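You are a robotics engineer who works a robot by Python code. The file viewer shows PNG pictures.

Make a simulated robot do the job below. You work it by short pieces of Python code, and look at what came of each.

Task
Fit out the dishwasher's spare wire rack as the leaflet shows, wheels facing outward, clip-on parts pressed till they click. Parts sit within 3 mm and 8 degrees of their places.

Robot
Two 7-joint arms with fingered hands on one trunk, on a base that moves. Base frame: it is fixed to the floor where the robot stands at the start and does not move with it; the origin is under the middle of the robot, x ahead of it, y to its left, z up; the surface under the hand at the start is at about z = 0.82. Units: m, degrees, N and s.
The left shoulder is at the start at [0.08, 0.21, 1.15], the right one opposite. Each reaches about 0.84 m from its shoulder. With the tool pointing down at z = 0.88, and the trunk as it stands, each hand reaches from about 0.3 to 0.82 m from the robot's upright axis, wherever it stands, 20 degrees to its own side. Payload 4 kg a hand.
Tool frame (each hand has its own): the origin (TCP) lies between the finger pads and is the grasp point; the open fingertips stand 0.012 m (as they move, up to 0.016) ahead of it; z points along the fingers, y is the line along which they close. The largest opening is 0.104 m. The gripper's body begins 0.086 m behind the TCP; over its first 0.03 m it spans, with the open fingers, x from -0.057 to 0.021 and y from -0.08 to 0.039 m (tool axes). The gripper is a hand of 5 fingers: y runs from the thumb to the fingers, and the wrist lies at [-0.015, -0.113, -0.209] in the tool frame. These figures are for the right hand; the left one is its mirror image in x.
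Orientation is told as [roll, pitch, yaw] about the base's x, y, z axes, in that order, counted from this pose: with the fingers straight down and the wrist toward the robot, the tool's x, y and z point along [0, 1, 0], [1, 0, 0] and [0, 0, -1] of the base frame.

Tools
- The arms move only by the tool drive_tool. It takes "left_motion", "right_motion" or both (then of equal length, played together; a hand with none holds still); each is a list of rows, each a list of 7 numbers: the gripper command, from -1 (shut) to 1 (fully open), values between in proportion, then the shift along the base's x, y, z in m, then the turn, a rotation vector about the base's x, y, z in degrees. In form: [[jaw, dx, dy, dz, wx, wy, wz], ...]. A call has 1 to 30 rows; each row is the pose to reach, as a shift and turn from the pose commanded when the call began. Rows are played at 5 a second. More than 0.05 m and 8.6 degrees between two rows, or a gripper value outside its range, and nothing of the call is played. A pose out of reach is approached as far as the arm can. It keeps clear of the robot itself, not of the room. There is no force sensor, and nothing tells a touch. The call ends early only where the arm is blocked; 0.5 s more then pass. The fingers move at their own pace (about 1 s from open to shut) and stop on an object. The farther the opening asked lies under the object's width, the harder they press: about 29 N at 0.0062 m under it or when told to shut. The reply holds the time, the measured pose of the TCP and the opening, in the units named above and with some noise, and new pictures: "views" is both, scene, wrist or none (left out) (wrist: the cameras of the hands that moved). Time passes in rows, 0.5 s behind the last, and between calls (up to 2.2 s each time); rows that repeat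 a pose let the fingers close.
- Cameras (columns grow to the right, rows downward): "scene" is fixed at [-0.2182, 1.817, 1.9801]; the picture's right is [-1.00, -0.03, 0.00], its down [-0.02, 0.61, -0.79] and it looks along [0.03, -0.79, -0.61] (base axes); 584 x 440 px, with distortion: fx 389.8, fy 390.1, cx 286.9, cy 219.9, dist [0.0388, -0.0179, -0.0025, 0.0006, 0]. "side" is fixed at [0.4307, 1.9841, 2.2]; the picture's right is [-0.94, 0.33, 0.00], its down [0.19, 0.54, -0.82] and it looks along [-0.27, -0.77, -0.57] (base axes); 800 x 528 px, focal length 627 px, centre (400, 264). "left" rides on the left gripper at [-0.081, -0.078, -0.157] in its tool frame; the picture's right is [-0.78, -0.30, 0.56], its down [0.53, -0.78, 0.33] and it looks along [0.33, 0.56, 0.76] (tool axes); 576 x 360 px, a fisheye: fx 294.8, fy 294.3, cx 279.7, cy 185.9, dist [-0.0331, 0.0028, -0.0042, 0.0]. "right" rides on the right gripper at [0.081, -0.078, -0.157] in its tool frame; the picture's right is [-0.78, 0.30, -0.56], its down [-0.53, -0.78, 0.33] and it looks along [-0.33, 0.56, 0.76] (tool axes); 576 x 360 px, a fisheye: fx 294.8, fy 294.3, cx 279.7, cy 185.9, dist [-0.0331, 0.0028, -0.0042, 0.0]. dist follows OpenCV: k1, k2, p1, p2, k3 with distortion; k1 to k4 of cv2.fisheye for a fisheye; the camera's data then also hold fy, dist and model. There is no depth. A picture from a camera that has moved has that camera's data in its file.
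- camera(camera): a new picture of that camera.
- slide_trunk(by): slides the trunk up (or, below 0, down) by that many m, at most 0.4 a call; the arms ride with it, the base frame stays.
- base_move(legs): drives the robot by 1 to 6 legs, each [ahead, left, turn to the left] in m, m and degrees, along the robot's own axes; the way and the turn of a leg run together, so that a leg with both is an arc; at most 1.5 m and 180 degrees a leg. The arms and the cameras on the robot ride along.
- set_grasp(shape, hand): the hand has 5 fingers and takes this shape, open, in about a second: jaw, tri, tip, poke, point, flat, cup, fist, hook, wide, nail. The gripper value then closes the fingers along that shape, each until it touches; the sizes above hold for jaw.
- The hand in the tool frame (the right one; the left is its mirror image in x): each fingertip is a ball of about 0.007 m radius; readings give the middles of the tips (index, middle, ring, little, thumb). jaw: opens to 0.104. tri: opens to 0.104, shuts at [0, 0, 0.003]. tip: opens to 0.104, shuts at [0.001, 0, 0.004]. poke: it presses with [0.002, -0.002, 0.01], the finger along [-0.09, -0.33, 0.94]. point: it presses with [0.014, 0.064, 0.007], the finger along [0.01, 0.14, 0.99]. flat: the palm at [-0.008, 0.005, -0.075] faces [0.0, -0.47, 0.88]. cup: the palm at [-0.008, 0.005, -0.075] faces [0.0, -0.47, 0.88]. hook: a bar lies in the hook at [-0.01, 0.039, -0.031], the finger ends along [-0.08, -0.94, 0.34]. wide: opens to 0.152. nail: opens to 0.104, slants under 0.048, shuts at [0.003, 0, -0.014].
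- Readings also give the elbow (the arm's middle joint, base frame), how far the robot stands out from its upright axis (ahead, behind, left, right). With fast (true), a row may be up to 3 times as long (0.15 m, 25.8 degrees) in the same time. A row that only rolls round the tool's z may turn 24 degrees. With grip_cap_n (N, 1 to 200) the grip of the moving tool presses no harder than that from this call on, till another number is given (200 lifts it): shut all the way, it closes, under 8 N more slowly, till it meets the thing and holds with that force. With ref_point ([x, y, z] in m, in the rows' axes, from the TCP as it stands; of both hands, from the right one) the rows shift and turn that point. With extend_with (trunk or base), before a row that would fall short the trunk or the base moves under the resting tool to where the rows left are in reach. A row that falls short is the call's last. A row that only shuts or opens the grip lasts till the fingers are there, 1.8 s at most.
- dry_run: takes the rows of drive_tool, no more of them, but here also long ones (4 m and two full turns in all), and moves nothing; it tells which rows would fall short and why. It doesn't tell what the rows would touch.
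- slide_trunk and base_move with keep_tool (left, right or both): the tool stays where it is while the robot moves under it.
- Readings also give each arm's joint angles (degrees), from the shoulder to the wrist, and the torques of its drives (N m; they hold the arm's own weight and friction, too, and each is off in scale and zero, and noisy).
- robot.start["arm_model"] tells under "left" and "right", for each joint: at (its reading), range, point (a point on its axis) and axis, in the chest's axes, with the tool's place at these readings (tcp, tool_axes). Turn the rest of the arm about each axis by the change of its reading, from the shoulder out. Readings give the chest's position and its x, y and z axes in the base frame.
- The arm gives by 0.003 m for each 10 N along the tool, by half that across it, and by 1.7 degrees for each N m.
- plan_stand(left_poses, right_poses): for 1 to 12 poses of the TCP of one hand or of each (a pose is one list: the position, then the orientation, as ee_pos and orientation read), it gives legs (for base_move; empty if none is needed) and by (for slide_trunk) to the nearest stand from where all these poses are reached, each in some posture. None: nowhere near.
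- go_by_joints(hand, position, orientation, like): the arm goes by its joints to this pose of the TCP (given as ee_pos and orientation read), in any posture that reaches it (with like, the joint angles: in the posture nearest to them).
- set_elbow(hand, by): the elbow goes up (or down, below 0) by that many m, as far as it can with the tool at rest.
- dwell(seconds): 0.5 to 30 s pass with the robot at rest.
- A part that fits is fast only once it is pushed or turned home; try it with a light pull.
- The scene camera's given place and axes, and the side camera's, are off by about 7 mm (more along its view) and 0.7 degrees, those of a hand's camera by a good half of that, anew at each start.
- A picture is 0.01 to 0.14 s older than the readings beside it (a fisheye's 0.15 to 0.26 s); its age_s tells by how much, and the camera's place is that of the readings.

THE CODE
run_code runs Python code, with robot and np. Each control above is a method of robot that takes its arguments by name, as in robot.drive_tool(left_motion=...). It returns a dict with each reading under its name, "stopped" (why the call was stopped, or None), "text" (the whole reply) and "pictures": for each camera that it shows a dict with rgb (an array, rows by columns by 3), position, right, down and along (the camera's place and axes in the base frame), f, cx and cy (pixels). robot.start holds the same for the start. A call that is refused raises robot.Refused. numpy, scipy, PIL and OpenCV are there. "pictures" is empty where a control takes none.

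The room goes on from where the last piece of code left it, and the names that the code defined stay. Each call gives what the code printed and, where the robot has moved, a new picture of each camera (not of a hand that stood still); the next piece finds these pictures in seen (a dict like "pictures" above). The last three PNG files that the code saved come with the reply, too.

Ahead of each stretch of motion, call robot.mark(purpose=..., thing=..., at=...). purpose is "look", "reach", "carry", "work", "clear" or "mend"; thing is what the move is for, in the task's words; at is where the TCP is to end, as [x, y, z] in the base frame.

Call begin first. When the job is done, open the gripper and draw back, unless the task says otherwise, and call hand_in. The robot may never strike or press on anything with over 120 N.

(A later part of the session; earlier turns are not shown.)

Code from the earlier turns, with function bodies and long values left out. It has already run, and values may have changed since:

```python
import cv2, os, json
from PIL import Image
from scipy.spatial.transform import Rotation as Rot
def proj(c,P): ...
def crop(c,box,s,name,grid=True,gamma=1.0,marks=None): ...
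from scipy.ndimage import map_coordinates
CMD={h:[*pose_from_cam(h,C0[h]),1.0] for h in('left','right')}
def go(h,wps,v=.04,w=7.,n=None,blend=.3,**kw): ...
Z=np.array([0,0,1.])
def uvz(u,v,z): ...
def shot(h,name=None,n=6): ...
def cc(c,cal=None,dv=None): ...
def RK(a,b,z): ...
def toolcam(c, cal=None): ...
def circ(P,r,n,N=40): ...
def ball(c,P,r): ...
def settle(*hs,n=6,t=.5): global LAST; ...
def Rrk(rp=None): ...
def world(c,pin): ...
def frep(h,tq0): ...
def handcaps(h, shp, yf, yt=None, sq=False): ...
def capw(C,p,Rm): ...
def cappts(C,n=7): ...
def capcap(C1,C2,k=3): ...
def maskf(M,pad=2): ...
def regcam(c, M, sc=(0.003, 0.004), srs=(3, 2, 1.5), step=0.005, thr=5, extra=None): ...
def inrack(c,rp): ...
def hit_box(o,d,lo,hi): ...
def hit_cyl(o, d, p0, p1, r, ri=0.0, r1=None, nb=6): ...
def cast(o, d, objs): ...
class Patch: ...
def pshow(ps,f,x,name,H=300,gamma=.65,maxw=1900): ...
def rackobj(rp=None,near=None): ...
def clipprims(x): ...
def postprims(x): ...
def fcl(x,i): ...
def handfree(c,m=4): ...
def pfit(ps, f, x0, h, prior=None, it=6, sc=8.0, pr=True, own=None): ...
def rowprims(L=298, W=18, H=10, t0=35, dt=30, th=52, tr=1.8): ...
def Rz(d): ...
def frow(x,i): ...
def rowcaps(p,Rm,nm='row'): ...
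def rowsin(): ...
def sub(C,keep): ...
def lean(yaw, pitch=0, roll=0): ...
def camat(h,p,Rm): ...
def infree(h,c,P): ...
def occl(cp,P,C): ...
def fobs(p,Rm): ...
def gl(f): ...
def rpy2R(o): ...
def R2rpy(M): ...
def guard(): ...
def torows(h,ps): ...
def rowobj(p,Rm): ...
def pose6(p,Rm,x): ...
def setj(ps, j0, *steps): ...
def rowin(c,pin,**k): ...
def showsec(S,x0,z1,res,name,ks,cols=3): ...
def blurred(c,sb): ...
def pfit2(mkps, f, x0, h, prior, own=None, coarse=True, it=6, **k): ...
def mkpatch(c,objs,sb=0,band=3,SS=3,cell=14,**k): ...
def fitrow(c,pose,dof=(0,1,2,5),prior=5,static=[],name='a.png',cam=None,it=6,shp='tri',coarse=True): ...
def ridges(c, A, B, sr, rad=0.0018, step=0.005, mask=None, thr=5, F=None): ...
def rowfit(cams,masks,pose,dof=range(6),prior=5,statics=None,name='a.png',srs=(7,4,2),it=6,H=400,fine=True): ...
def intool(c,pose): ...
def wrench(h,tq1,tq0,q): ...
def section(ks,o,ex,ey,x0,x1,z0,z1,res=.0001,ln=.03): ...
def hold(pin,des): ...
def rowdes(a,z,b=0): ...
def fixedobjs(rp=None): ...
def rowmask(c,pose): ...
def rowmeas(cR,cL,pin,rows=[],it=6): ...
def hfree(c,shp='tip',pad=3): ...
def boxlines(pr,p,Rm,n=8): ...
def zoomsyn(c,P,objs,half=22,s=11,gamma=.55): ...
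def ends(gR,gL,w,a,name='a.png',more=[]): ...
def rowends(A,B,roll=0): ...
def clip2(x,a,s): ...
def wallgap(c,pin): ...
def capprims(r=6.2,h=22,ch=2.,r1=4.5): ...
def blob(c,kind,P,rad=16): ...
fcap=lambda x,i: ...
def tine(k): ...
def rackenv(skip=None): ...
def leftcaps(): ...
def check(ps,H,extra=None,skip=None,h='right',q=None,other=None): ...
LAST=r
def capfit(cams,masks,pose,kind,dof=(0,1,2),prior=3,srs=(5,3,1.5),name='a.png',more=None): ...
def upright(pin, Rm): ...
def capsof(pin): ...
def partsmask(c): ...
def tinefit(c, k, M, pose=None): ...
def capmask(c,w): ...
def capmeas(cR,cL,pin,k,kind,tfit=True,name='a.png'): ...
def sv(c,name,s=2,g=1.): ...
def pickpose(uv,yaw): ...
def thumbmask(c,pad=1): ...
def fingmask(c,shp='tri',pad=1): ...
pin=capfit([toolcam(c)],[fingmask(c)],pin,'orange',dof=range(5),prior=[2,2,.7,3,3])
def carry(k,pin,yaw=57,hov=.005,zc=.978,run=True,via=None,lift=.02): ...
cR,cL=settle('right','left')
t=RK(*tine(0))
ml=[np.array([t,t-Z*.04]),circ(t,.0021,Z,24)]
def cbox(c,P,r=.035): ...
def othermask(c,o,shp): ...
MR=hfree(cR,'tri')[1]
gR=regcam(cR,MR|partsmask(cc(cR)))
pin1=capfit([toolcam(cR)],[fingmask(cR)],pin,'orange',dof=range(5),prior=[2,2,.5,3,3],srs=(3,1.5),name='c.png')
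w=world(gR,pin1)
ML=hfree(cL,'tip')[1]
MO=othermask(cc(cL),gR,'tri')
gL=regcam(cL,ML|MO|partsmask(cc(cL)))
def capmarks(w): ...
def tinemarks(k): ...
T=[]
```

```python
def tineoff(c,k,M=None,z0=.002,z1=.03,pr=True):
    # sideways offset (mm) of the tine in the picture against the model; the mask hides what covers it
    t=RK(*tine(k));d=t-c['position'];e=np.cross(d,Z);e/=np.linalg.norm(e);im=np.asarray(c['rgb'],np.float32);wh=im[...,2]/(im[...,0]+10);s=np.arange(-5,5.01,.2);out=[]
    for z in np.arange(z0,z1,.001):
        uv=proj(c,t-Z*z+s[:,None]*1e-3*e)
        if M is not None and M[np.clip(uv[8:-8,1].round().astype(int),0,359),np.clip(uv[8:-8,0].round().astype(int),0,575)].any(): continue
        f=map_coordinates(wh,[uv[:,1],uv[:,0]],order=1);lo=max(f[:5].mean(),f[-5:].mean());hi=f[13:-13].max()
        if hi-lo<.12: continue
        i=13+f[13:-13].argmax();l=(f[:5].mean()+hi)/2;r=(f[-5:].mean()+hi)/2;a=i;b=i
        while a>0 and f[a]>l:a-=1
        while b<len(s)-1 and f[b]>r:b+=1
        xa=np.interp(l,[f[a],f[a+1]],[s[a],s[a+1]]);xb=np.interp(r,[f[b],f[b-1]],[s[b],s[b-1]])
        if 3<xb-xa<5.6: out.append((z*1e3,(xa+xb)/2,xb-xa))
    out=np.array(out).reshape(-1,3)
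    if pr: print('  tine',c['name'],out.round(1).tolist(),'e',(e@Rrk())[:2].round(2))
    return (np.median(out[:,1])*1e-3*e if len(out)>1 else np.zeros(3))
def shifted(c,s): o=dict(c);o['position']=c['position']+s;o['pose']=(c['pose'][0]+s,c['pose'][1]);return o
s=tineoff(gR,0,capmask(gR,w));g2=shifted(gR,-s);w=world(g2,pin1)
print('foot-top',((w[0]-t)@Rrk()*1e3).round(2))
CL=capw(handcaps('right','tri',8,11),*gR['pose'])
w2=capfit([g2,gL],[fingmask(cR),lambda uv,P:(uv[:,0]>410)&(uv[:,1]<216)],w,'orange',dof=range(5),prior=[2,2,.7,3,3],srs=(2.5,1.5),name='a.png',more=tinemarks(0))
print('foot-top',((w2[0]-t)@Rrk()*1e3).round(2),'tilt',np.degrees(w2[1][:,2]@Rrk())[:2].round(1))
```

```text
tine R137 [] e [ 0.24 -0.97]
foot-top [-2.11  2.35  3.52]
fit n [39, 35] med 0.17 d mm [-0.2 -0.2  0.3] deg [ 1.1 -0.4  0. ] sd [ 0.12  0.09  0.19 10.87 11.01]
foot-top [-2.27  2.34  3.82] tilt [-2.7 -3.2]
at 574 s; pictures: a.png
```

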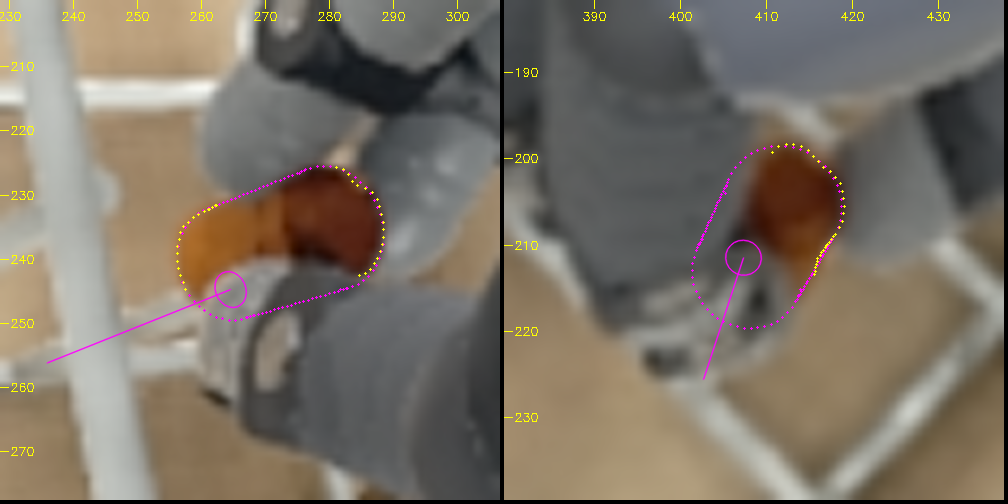

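```python
def aim(w,des,gain=1.,h='right'):
    # command that takes the foot to des with the axis vertical
    z=w[1][:,2];ax=np.cross(z,Z);dR=Rot.from_rotvec(gain*ax/(np.linalg.norm(ax)+1e-12)*np.arcsin(np.linalg.norm(ax))).as_matrix()
    return des+dR@(CMD[h][0]-w[0]),dR@CMD[h][1]
p1,R1=aim(w2,t+Rrk()@[0,.0005,.0018],.9)
go('right',[(p1,R1,None)],n=3)
def capmeas(cR,cL,pin,k,kind,useL=True,shp='tri',lm=None):
    t=RK(*tine(k));MR=hfree(cR,shp)[1];gR=regcam(cR,MR|partsmask(cc(cR)))
    pin1=capfit([toolcam(cR)],[fingmask(cR)],pin,kind,dof=range(5),prior=[2,2,.5,3,3],srs=(3,1.5),name='c.png');w=world(gR,pin1)
    print('  right alone',((w[0]-t)@Rrk()*1e3).round(2),'tilt',np.degrees(w[1][:,2]@Rrk())[:2].round(1),'in tool',(pin1[0]*1e3).round(1));G=[gR];gL=None
    if cL is not None:
        ML=hfree(cL,'tip')[1];gL=regcam(cL,ML|othermask(cc(cL),gR,shp)|partsmask(cc(cL)));G.append(gL)
        if useL:
            w=capfit([gR,gL],[fingmask(cR),lm or maskf(ML|othermask(gL,gR,shp),0)],w,kind,dof=range(5),prior=[2,2,.7,3,3],srs=(2.5,1.5),name='c.png')
            print('  both',((w[0]-t)@Rrk()*1e3).round(2),'tilt',np.degrees(w[1][:,2]@Rrk())[:2].round(1))
    T=[]
    for c_ in G: b,s=cbox(c_,t,.028);o=crop(c_,b,s*.8,'a.png',marks=tinemarks(k)+capmarks(w),gamma=.7);T.append(np.pad(o,((0,644-o.shape[0]),(0,644-o.shape[1]),(0,0))))
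    Image.fromarray(np.hstack(T)).save('a.png');return w,pin1,gR,gL
cR,cL=settle('right','left');w,pin1,gR,gL=capmeas(cR,cL,pin1,0,'orange',lm=lambda uv,P:(uv[:,0]>410)&(uv[:,1]<214))
```

```text
right t 574.6 pos [0.576, 0.4491, 0.9047] [0.2, 0.0, 48.7] err mm [-2.5  0.1 -0.5] deg [-0.1  0.4 -0.1] w 0.0019 q [-48.6, 47.7, -38.0, 47.3, 4.3, -58.1, 40.2]
shot R138
  right act-cmd [-2.2 -0.4 -0.2] [-0.09  0.16 -0.27] read-cmd [-2.3  0.1 -0.1] w 0.0019 tips [[8.8, 7.8, 3.6], [-8.2, 8.0, 3.6], [0.6, -10.8, 4.7]]
shot L118
  left act-cmd [-1.   0.2 -0.9] [-0.32 -0.07  0.27] read-cmd [ 0.1  0.2 -0.5] w 0.0379 tips [[0.2, 25.2, 3.7], [8.8, -3.1, -47.3], [0.5, -26.0, 3.1]]
fitrack n 85 med 0.21 uvz [0.647  0.3459 0.8298] yaw -8.23 []
reg R138 151 shift(a,b,z) [-0.6  0.9 -0.8] [-0.12  0.16  0.06]
fit n [39] med 0.12 d mm [0.  0.1 0. ] deg [-0.5 -0.1  0. ] sd [ 0.26  0.28  0.49 15.8  11.69]
  right alone [ 0.41 -1.14  1.92] tilt [-0.3  0.5] in tool [-0.5  1.1 20.4]
fitrack n 424 med 0.11 uvz [0.6463 0.3472 0.8293] yaw -8.31 []
reg L118 738 shift(a,b,z) [-0.5 -0.7 -0.7] [ 0.08 -0.13  0.11]
fit n [39, 35] med 0.13 d mm [-0.3 -0.1  0.4] deg [ 0.5 -0.8  0. ] sd [ 0.11  0.09  0.21 10.02 10.53]
  both [ 0.29 -1.14  2.33] tilt [-1.1 -0. ]
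at 575 s; pictures: scene, right, side, c.png, a.png
```

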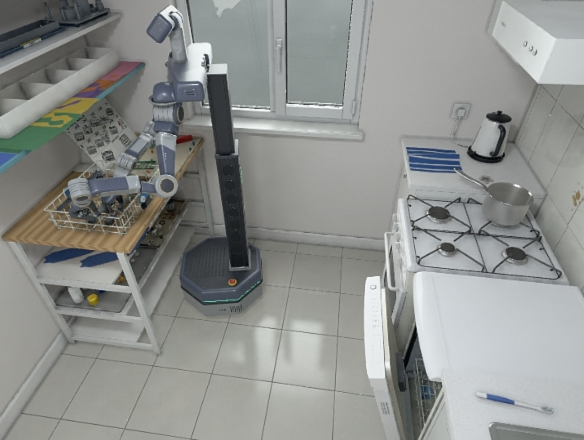

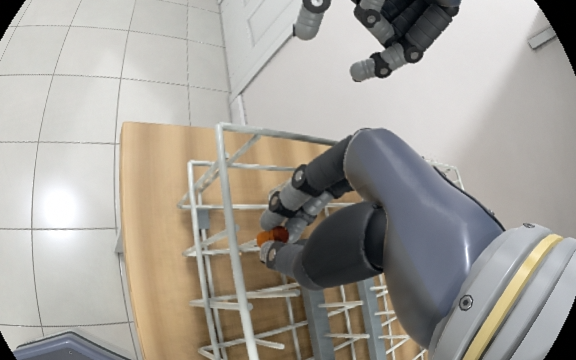

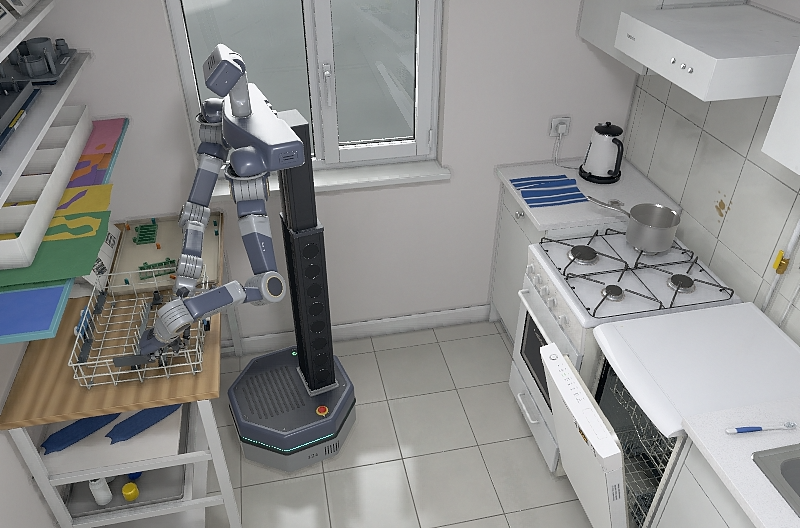

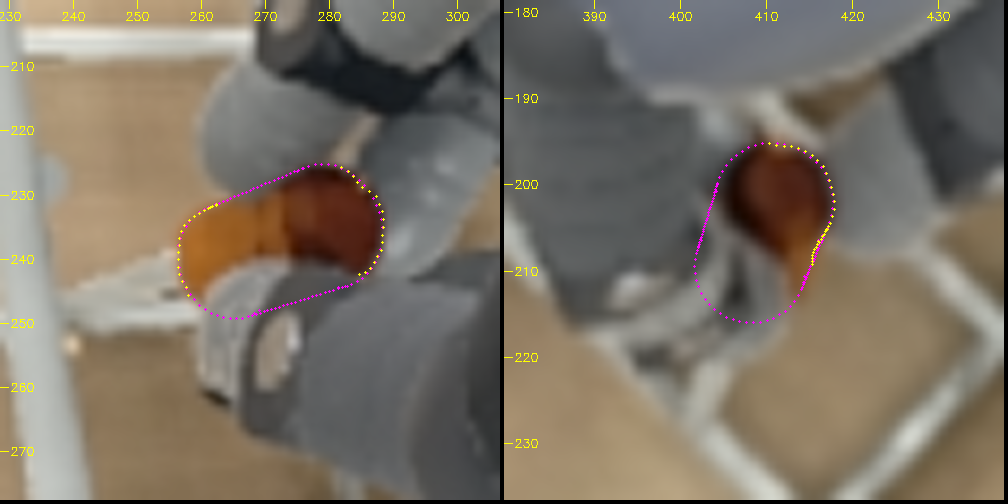

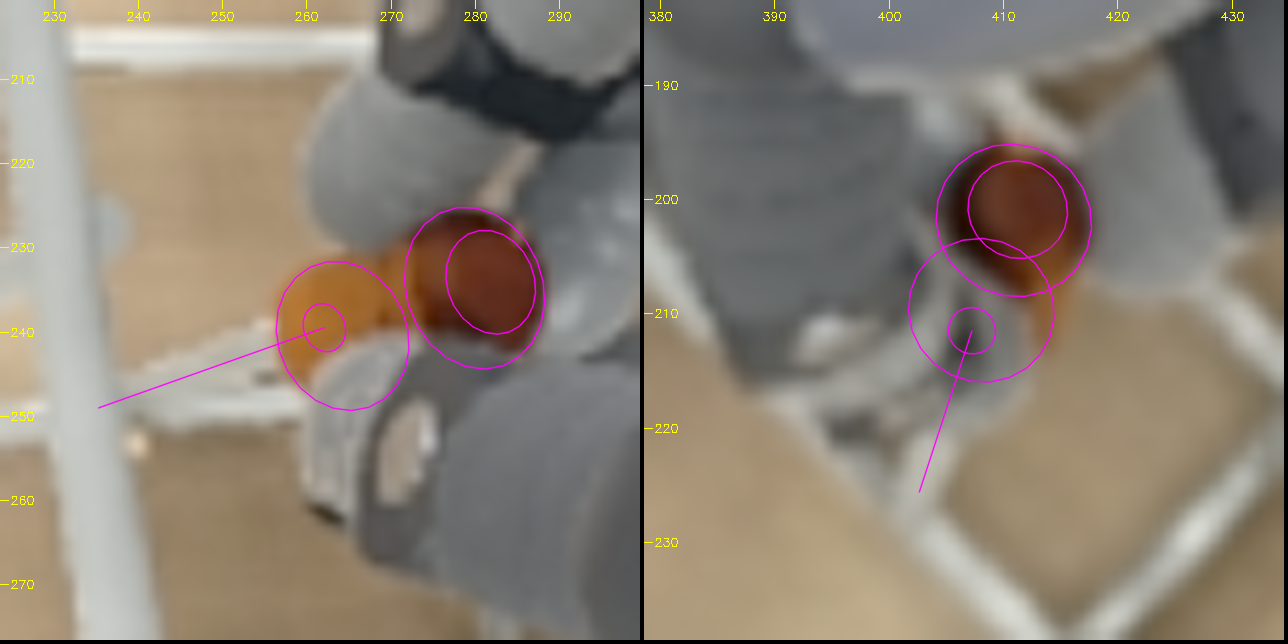

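```python
tq0=cR['tq'].copy();p0=CMD['right'][0].copy();p1=p0+Rrk()@[-.0002,.0010,0]
go('right',[(p1-Z*.001,None,None),(p1-Z*.008,None,None)],n=4);frep('right',tq0)
cR=settle('right');frep('right',tq0);w,pin2,gR,_=capmeas(cR,None,pin1,0,'orange')
```

```text
right t 576.4 pos [0.5768, 0.4497, 0.8967] [0.2, -0.1, 48.7] err mm [-1.6 -0.3 -0.5] deg [ 0.   0.3 -0.1] w 0.0018 q [-48.9, 47.6, -38.1, 45.9, 4.0, -56.6, 40.4]
  F(a,b,z) [-0.8 -0.8  1.3] err [-1.6 -0.5 -0.5] w 0.0018
shot R139
  right act-cmd [-1.   0.8 -0.5] [-0.17  0.1  -0.25] read-cmd [-0.7  1.4 -1.1] w 0.0018 tips [[8.8, 7.8, 3.6], [-8.2, 8.0, 3.6], [0.2, -10.8, 2.7]]
  F(a,b,z) [-0.   1.  -1.6] err [-0.9  1.3 -1.1] w 0.0018
fitrack n 77 med 0.23 uvz [0.6472 0.3478 0.8304] yaw -8.17 []
reg R139 138 shift(a,b,z) [-0.7 -0.8 -1.3] [-0.06  0.21  0.02]
fit n [40] med 0.09 d mm [-0.1  0.  -0. ] deg [0.5 1.1 0. ] sd [ 0.26  0.27  0.49 13.66 12.21]
  right alone [ 1.06 -0.51 -6.85] tilt [0.9 0.3] in tool [-0.4  1.  20.4]
at 577 s; pictures: scene, right, side, c.png, a.png
```

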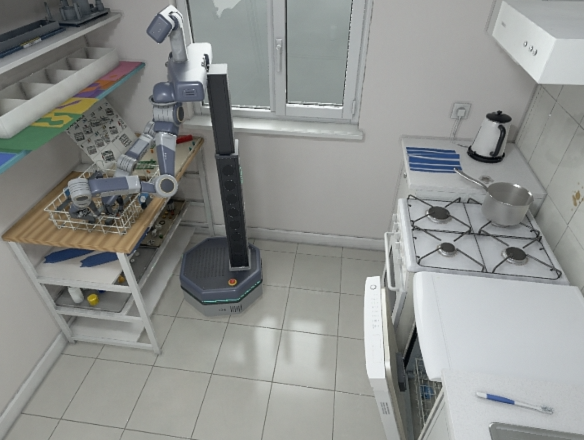

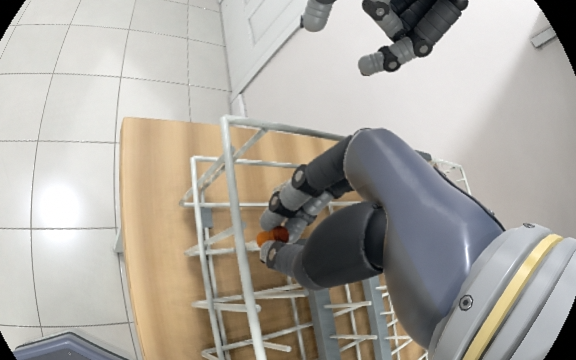

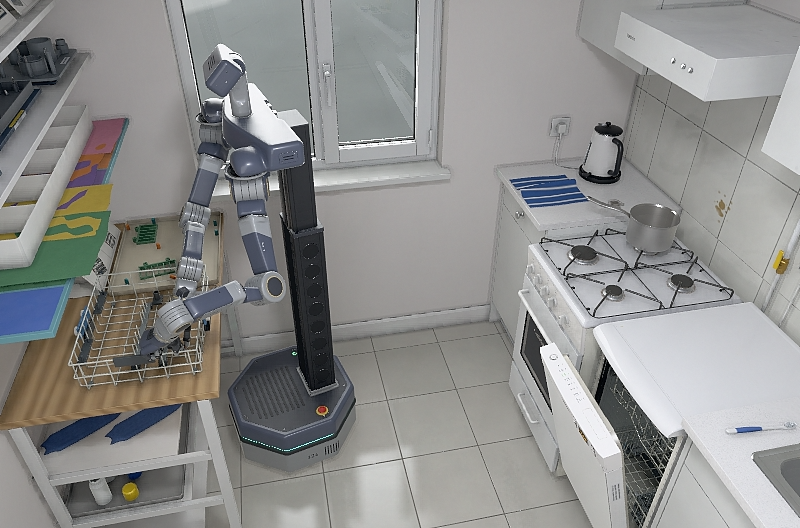

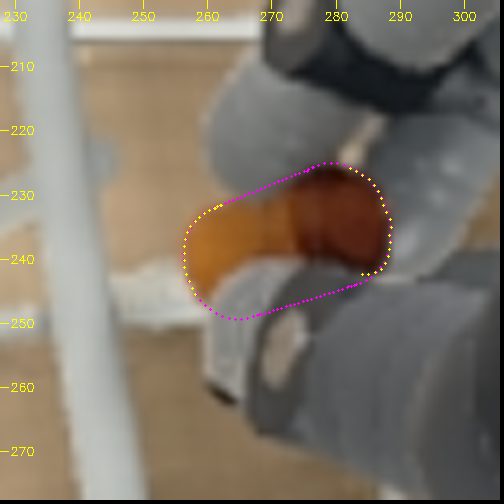

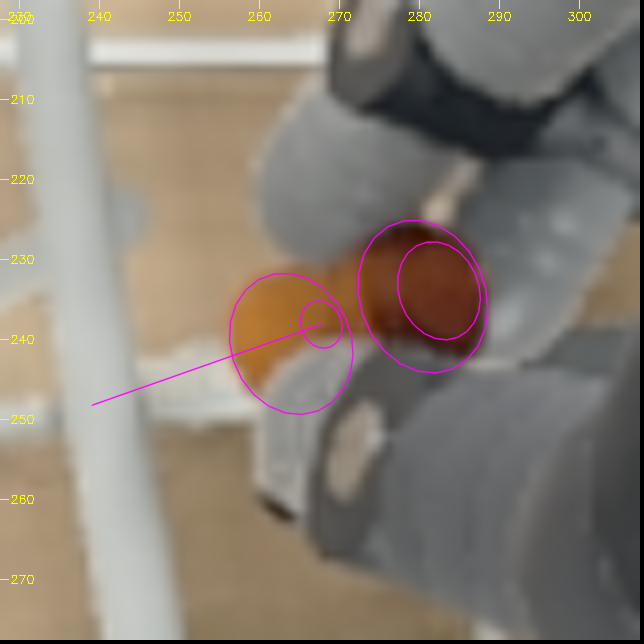

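```python
robot.mark(purpose='work',thing='orange cap',at=(CMD['right'][0]-Z*.011).tolist())
p1=CMD['right'][0]+Rrk()@[-.0005,0,0]
go('right',[(p1-Z*.009,None,None)],n=4,grip_cap_n=14);frep('right',tq0)
cR=settle('right');frep('right',tq0);w,pin2,gR,_=capmeas(cR,None,pin1,0,'orange')
```

```text
right t 578.1 pos [0.5764, 0.4511, 0.8883] [0.1, -0.1, 48.7] err mm [-1.5  1.   0.1] deg [-0.   0.2 -0.1] w 0.0001 q [-49.5, 47.5, -38.1, 44.2, 3.6, -55.1, 41.1]
  F(a,b,z) [ 0.5  0.8 -0. ] err [-1.7  0.8  0.1] w 0.0001
shot R140
  right act-cmd [-1.4  0.7  0.7] [ 0.04 -0.   -0.25] read-cmd [-1.4  0.8  0. ] w 0.0001 tips [[9.8, 7.3, 4.9], [-9.0, 7.0, 4.6], [-1.0, -9.0, 3.1]]
  F(a,b,z) [ 0.9 -0.3  1.6] err [-1.5  0.6  0. ] w 0.0001
fitrack n 60 med 0.28 uvz [0.6473 0.3473 0.8307] yaw -8.21 []
reg R140 115 shift(a,b,z) [-0.5 -0.2 -2. ] [-0.3   0.15 -0.03]
fit n [37] med 0.12 d mm [-0.2  1.5  0. ] deg [ 6.7 -0.9  0. ] sd [ 0.26  0.29  0.49 22.46 13.78]
  right alone [  0.92  -0.15 -15.27] tilt [2.5 6.7] in tool [-0.9  1.3 20.3]
at 579 s; pictures: scene, right, side, c.png, a.png
```

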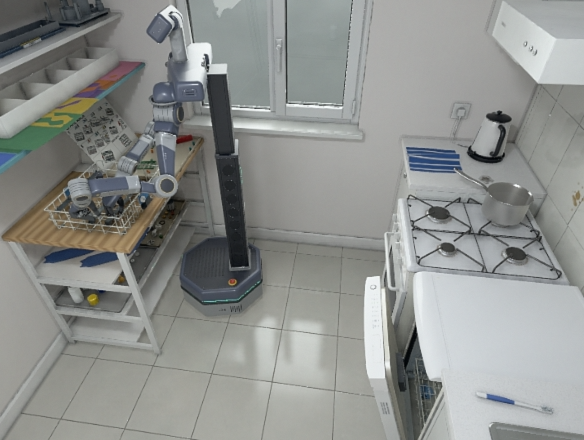

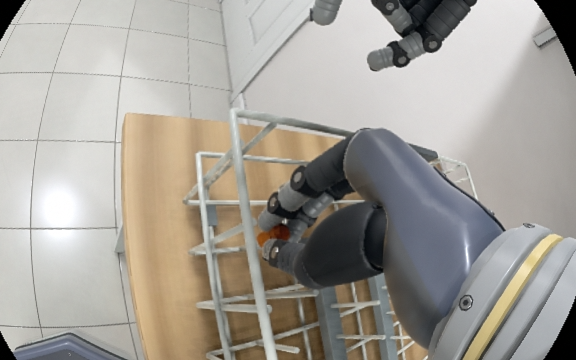

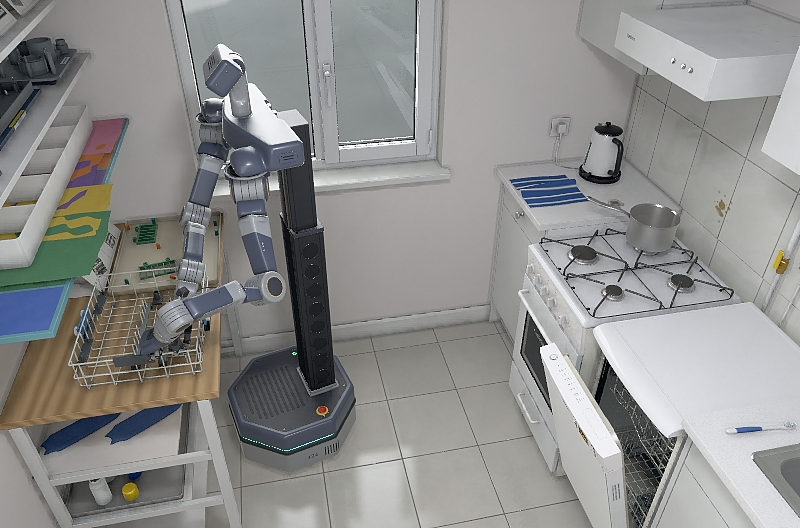

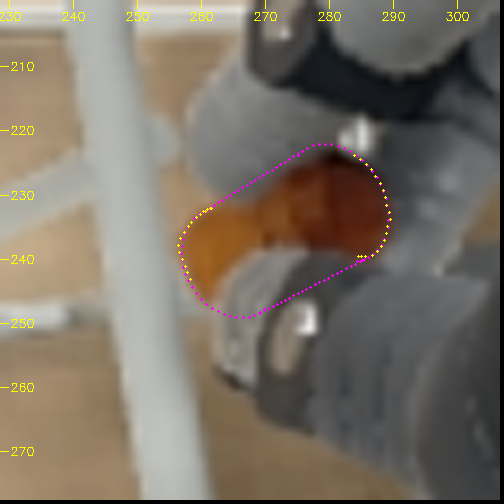

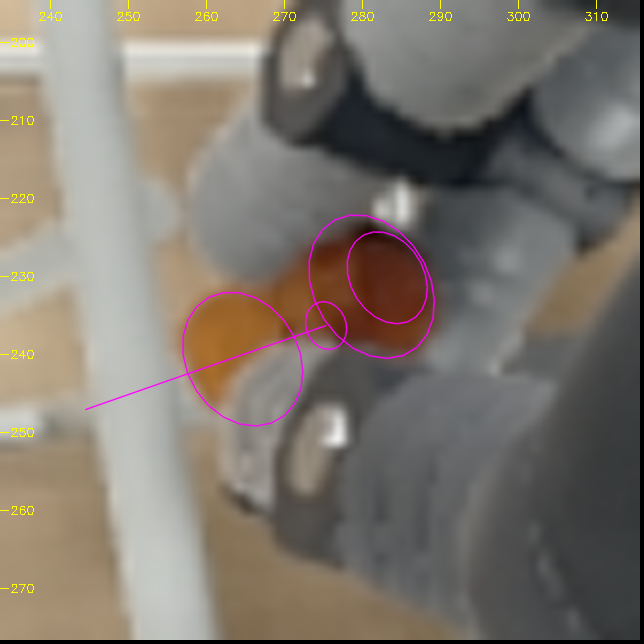

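```python
z0=CMD['right'][0][2]
for d in(.004,.003,.003):
    go('right',[(CMD['right'][0]-Z*d,None,None)],n=2,quiet=True);print(round((CMD['right'][0][2]-z0)*1e3,1),end='');F=frep('right',tq0)
    if F[2]>11:break
cR=settle('right');frep('right',tq0);w,pin2,gR,_=capmeas(cR,None,pin1,0,'orange')
```

```text
-4.0  F(a,b,z) [-0.4 -0.8  3.6] err [-0.8 -0.2  1.5] w 0.0012
-7.0  F(a,b,z) [ 0.1 -2.8  7. ] err [-0.2  1.2  3.8] w 0.0019
-10.0  F(a,b,z) [ 0.1 -4.6 12.3] err [-1.5  0.7  6.5] w 0.0024
shot R141
  right act-cmd [0.3 0.7 7.8] [ 0.22 -0.19 -0.22] read-cmd [-1.3  1.   6.4] w 0.0024 tips [[10.0, 6.7, 4.6], [-8.6, 4.9, 2.2], [-0.5, -9.0, 2.1]]
  F(a,b,z) [-0.2 -4.7 11.9] err [-1.5  0.8  6.4] w 0.0024
fitrack n 59 med 0.28 uvz [0.6488 0.3475 0.8317] yaw -8.03 []
reg R141 112 shift(a,b,z) [-1.8 -0.2 -2.7] [-0.12  0.18 -0.09]
fit n [35] med 0.20 d mm [-1.6  2.5 -0. ] deg [5.4 0.4 0. ] sd [ 0.28  0.3   0.5  27.76 14.24]
  right alone [  3.09   0.67 -18.9 ] tilt [2.8 4.4] in tool [-2.   2.5 20.3]
at 581 s; pictures: scene, right, side, c.png, a.png
```

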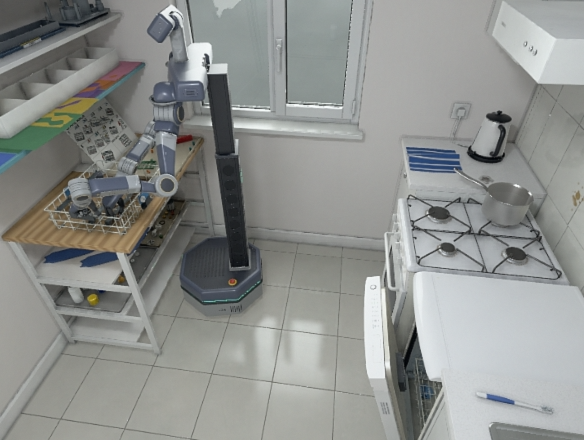

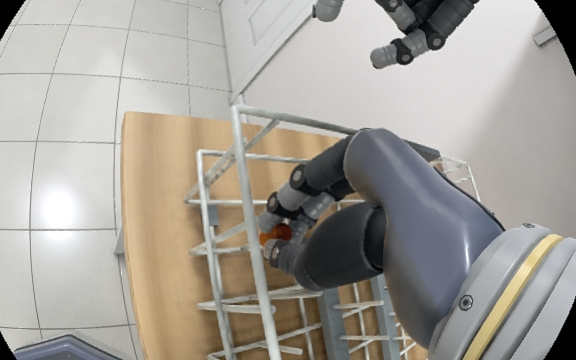

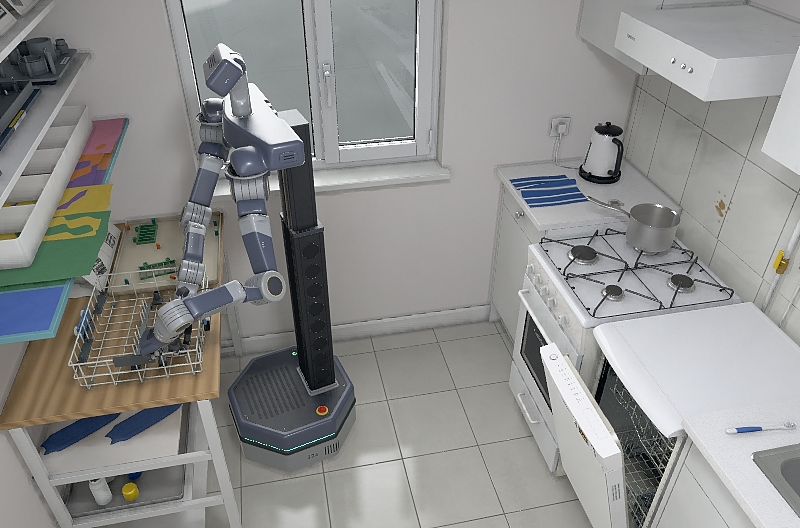

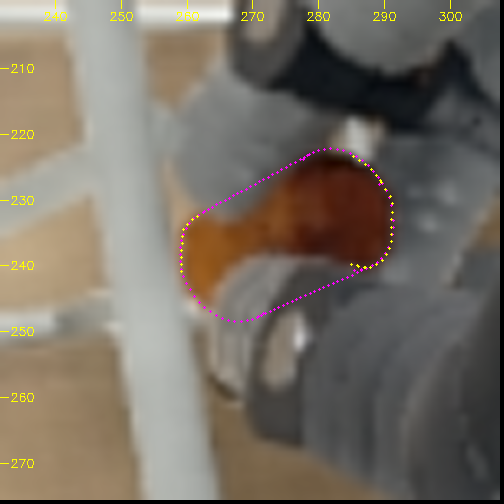

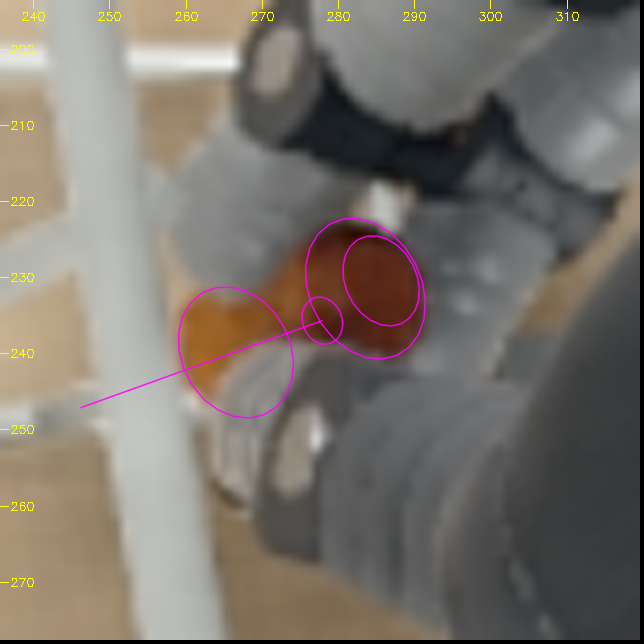

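```python
p=CMD['right'][0].copy();p[2]=z0+.0035
go('right',[(p,None,None)],n=4,quiet=True);frep('right',tq0)
cR=settle('right');frep('right',tq0)
def seat(c,k,kind,mask,shp='tri',z=-.015,name='a.png',g=None):
    g=g or regcam(c,hfree(c,shp)[1]|partsmask(cc(c)));t=RK(*tine(k))
    w=capfit([g],[mask],(t+Z*z,np.eye(3)),kind,dof=(0,1,2),prior=[.35,.35,4],srs=(4,2,1.5),name=name,more=tinemarks(k));print('  seat',k,((w[0]-t)@Rrk()*1e3).round(2));return w
w=seat(cR,0,'orange',fingmask(cR))
```

```text
F(a,b,z) [-0.8 -0.7  0.3] err [-0.2 -1.4  0.6] w 0.0016
shot R142
  right act-cmd [0.1 0.3 1.5] [-0.11  0.07 -0.25] read-cmd [-0.4 -1.2  0.4] w 0.0019 tips [[10.0, 7.8, 4.0], [-8.9, 6.2, 2.8], [-0.3, -8.1, 3.4]]
  F(a,b,z) [-0.6 -0.6  0.5] err [-0.3 -1.2  0.4] w 0.0019
fitrack n 73 med 0.28 uvz [0.6488 0.3478 0.8306] yaw -8.06 []
reg R142 127 shift(a,b,z) [-2.  -0.7 -1.6] [-0.07  0.17 -0.1 ]
fit n [32] med 0.21 d mm [1.5 1.3 5.8] deg [0. 0. 0.] sd [0.83 0.15 1.13]
  seat 0 [ 1.34  1.52 -9.18]
at 583 s; pictures: scene, right, side, a.png
```

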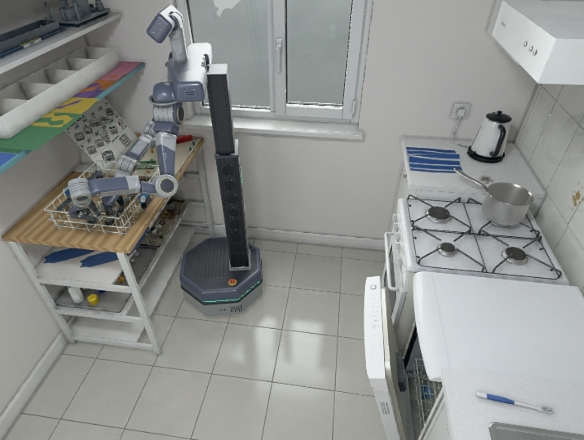

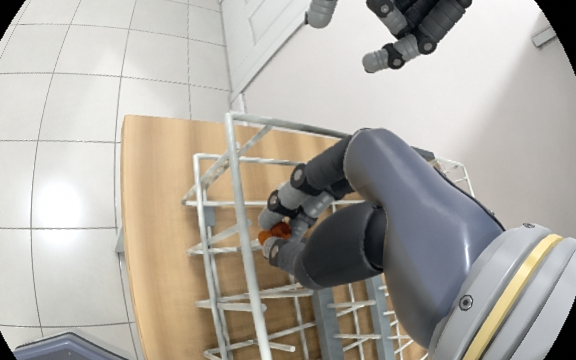

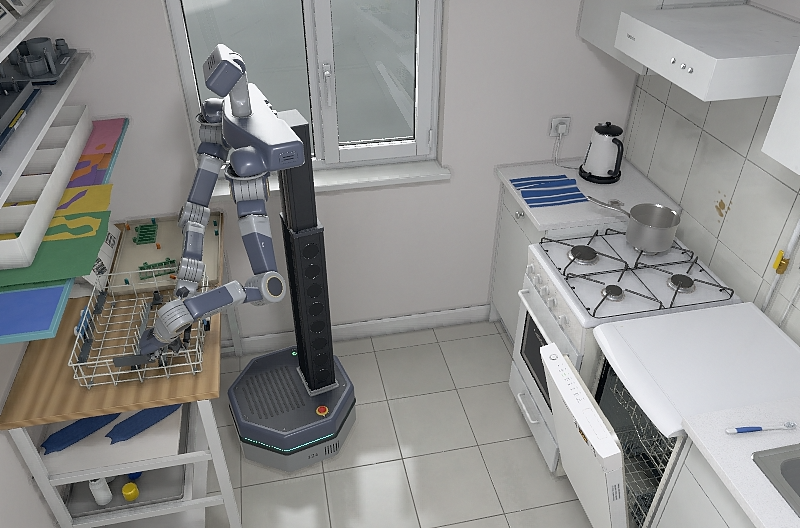

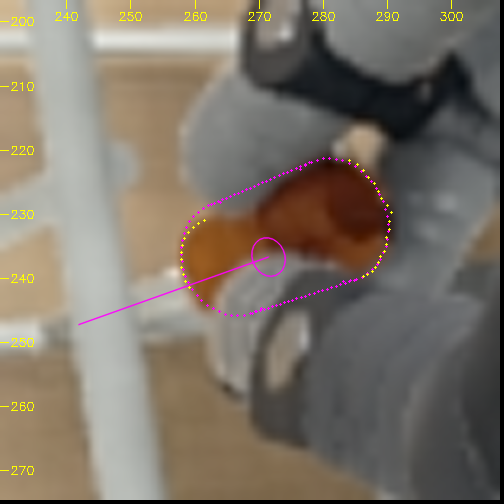

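```python
import os,glob
print(sorted(glob.glob('*.png'))[:80])
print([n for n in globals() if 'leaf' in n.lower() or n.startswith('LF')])
crop(cc('R134'),[380,20,576,240],5,'a.png',gamma=.8)
```

```text
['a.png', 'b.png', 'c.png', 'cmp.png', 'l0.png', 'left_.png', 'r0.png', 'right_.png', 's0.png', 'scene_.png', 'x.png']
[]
at 583 s; pictures: a.png
```

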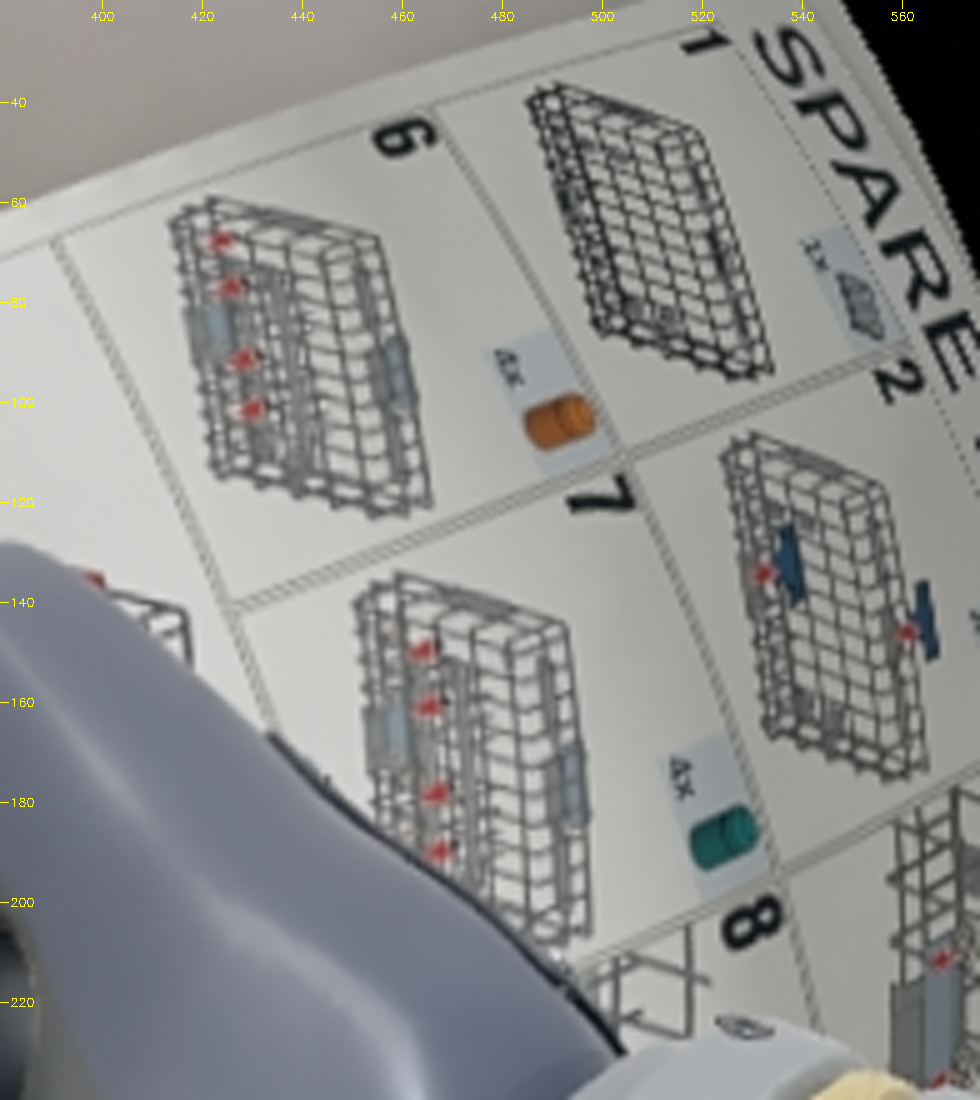

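```python
p=CMD['right'][0].copy();p[2]=z0-.0025
go('right',[(p,None,None)],n=3,quiet=True,grip_cap_n=22);frep('right',tq0);LA=shot('left',n=12);RA_=shot('right')
for d in(.009,.004,.003):
    go('right',[(CMD['right'][0]-Z*d+Rrk()@[0,.25*d,0],None,None)],n=3,quiet=True);print(round((CMD['right'][0][2]-z0)*1e3,1),end='');F=frep('right',tq0);print(np.round(np.array(LAST['right_fingertips'])[[0,1,4]]*1e3,1).tolist())
    if F[2]>21:break
LB=shot('left',n=12);RB_=shot('right')
Image.fromarray(np.vstack([np.hstack([crop(c_,[390,185,430,225],14,'a.png',gamma=.7) for c_ in(LA,LB)]),np.hstack([crop(c_,[240,200,310,270],8,'a.png',gamma=.7) for c_ in(RA_,RB_)])])).save('a.png')
```

```text
F(a,b,z) [-1.7 -1.5  2.8] err [-1.9 -1.  -0.1] w 0.0012
shot L119
shot R143
-11.5  F(a,b,z) [ -1.9 -11.4  13.7] err [-0.9 -1.3  6.4] w 0.0007
[[10.1, 5.1, 4.3], [-10.1, 1.6, 1.1], [-1.9, -6.6, 2.3]]
-15.5  F(a,b,z) [  1.9 -13.7  18.9] err [ 0.9 -3.4  8.9] w 0.0
[[10.1, 5.7, 4.2], [-7.4, -0.1, -0.1], [-0.6, -8.9, 2.6]]
-18.5  F(a,b,z) [  1.9 -14.7  23.5] err [ 1.7 -1.9 12. ] w 0.0003
[[9.7, 6.1, 4.3], [-8.0, -1.1, -1.0], [-1.0, -9.9, 1.9]]
shot L120
shot R144
at 587 s; pictures: scene, right, side, a.png
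```

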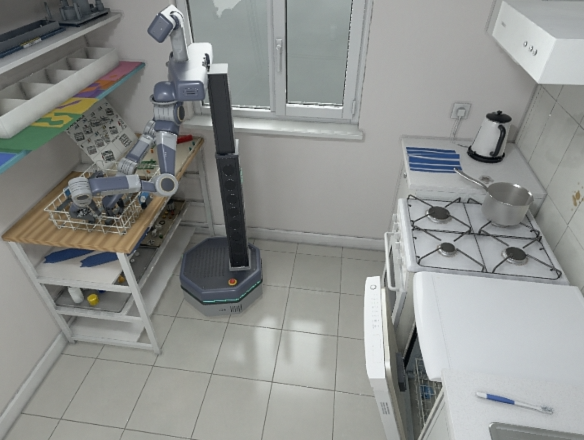

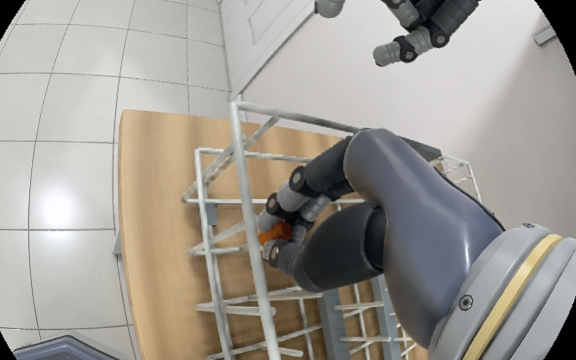

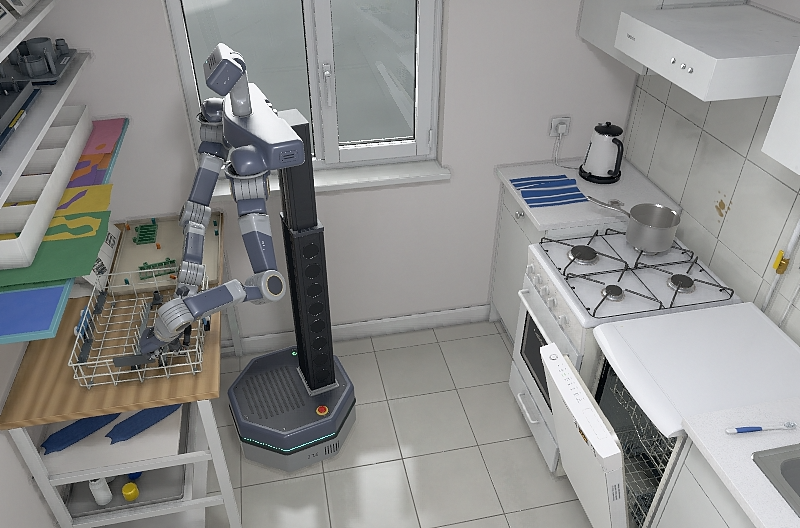

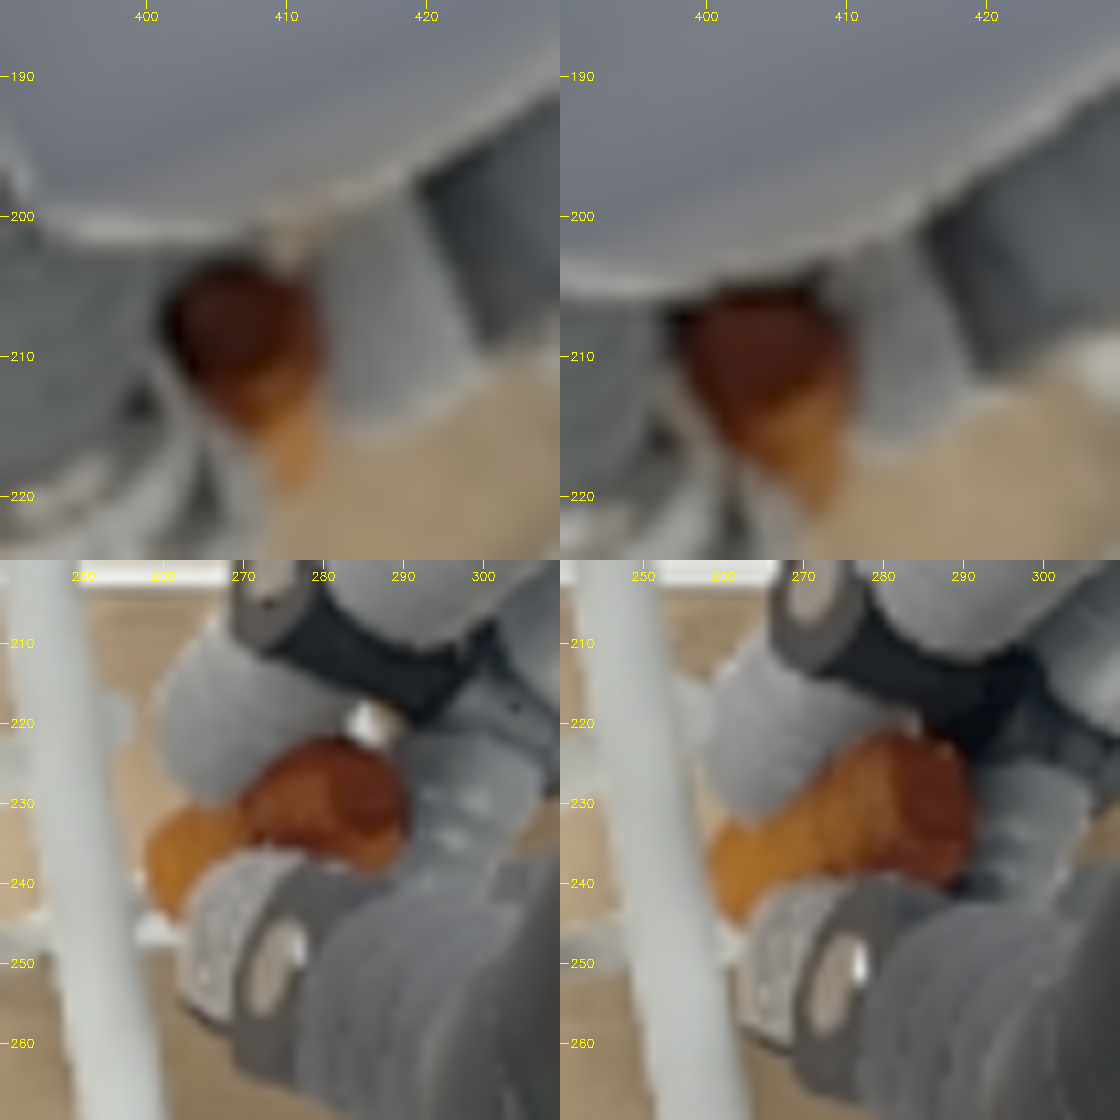

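```python
pa=np.array(LAST['right_ee_pos']);print(capcap(capw(handcaps('right','tri',6,9),pa,CMD['right'][1]),rackenv(0),4))
p=pa.copy();p[:2]+=(Rrk()@[.001,-.001,0])[:2];p[2]=z0+.001
go('right',[(p,None,None)],n=4,quiet=True,grip_cap_n=12);frep('right',tq0)
cR,cL=settle('right','left');frep('right',tq0)
ML=hfree(cL,'tip')[1]|othermask(cc(cL),cR,'tri')|partsmask(cc(cL));gL=regcam(cL,ML)
Image.fromarray(np.vstack([np.hstack([crop(c_,[390,185,430,225],14,'a.png',gamma=.7) for c_ in(LA,cL)]),np.hstack([crop(c_,[240,200,310,270],8,'a.png',gamma=.7) for c_ in(RA_,cR)])])).save('a.png')
```

```text
[('th1', 'ftine', 7.4), ('thIP', 'ftine', 10.9), ('th2', 'top', 11.4), ('th2', 'xv', 11.4)]
  F(a,b,z) [-3.7 -0.3 -3.3] err [-3.7 -1.6 -3.2] w 0.0003
shot R145
  right act-cmd [-1.5  0.  -2.1] [-0.25  0.12 -0.13] read-cmd [-3.5 -0.8 -2.8] w 0.0 tips [[10.0, 8.5, 5.0], [-8.7, 1.1, 1.0], [-1.3, -8.5, 3.0]]
shot L121
  left act-cmd [-0.2  1.5 -1.4] [-0.2  -0.15  0.32] read-cmd [-0.8 -0.1 -0.9] w 0.0379 tips [[0.2, 25.2, 3.7], [8.8, -3.1, -47.3], [0.5, -26.0, 3.1]]
  F(a,b,z) [-3.9 -1.1 -1.6] err [-3.4 -1.3 -2.8] w 0.0
fitrack n 432 med 0.13 uvz [0.6475 0.3486 0.8282] yaw -8.27 []
reg L121 735 shift(a,b,z) [-1.4 -1.9  0. ] [-0.06 -0.06  0.07]
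at 589 s; pictures: scene, right, side, a.png
```

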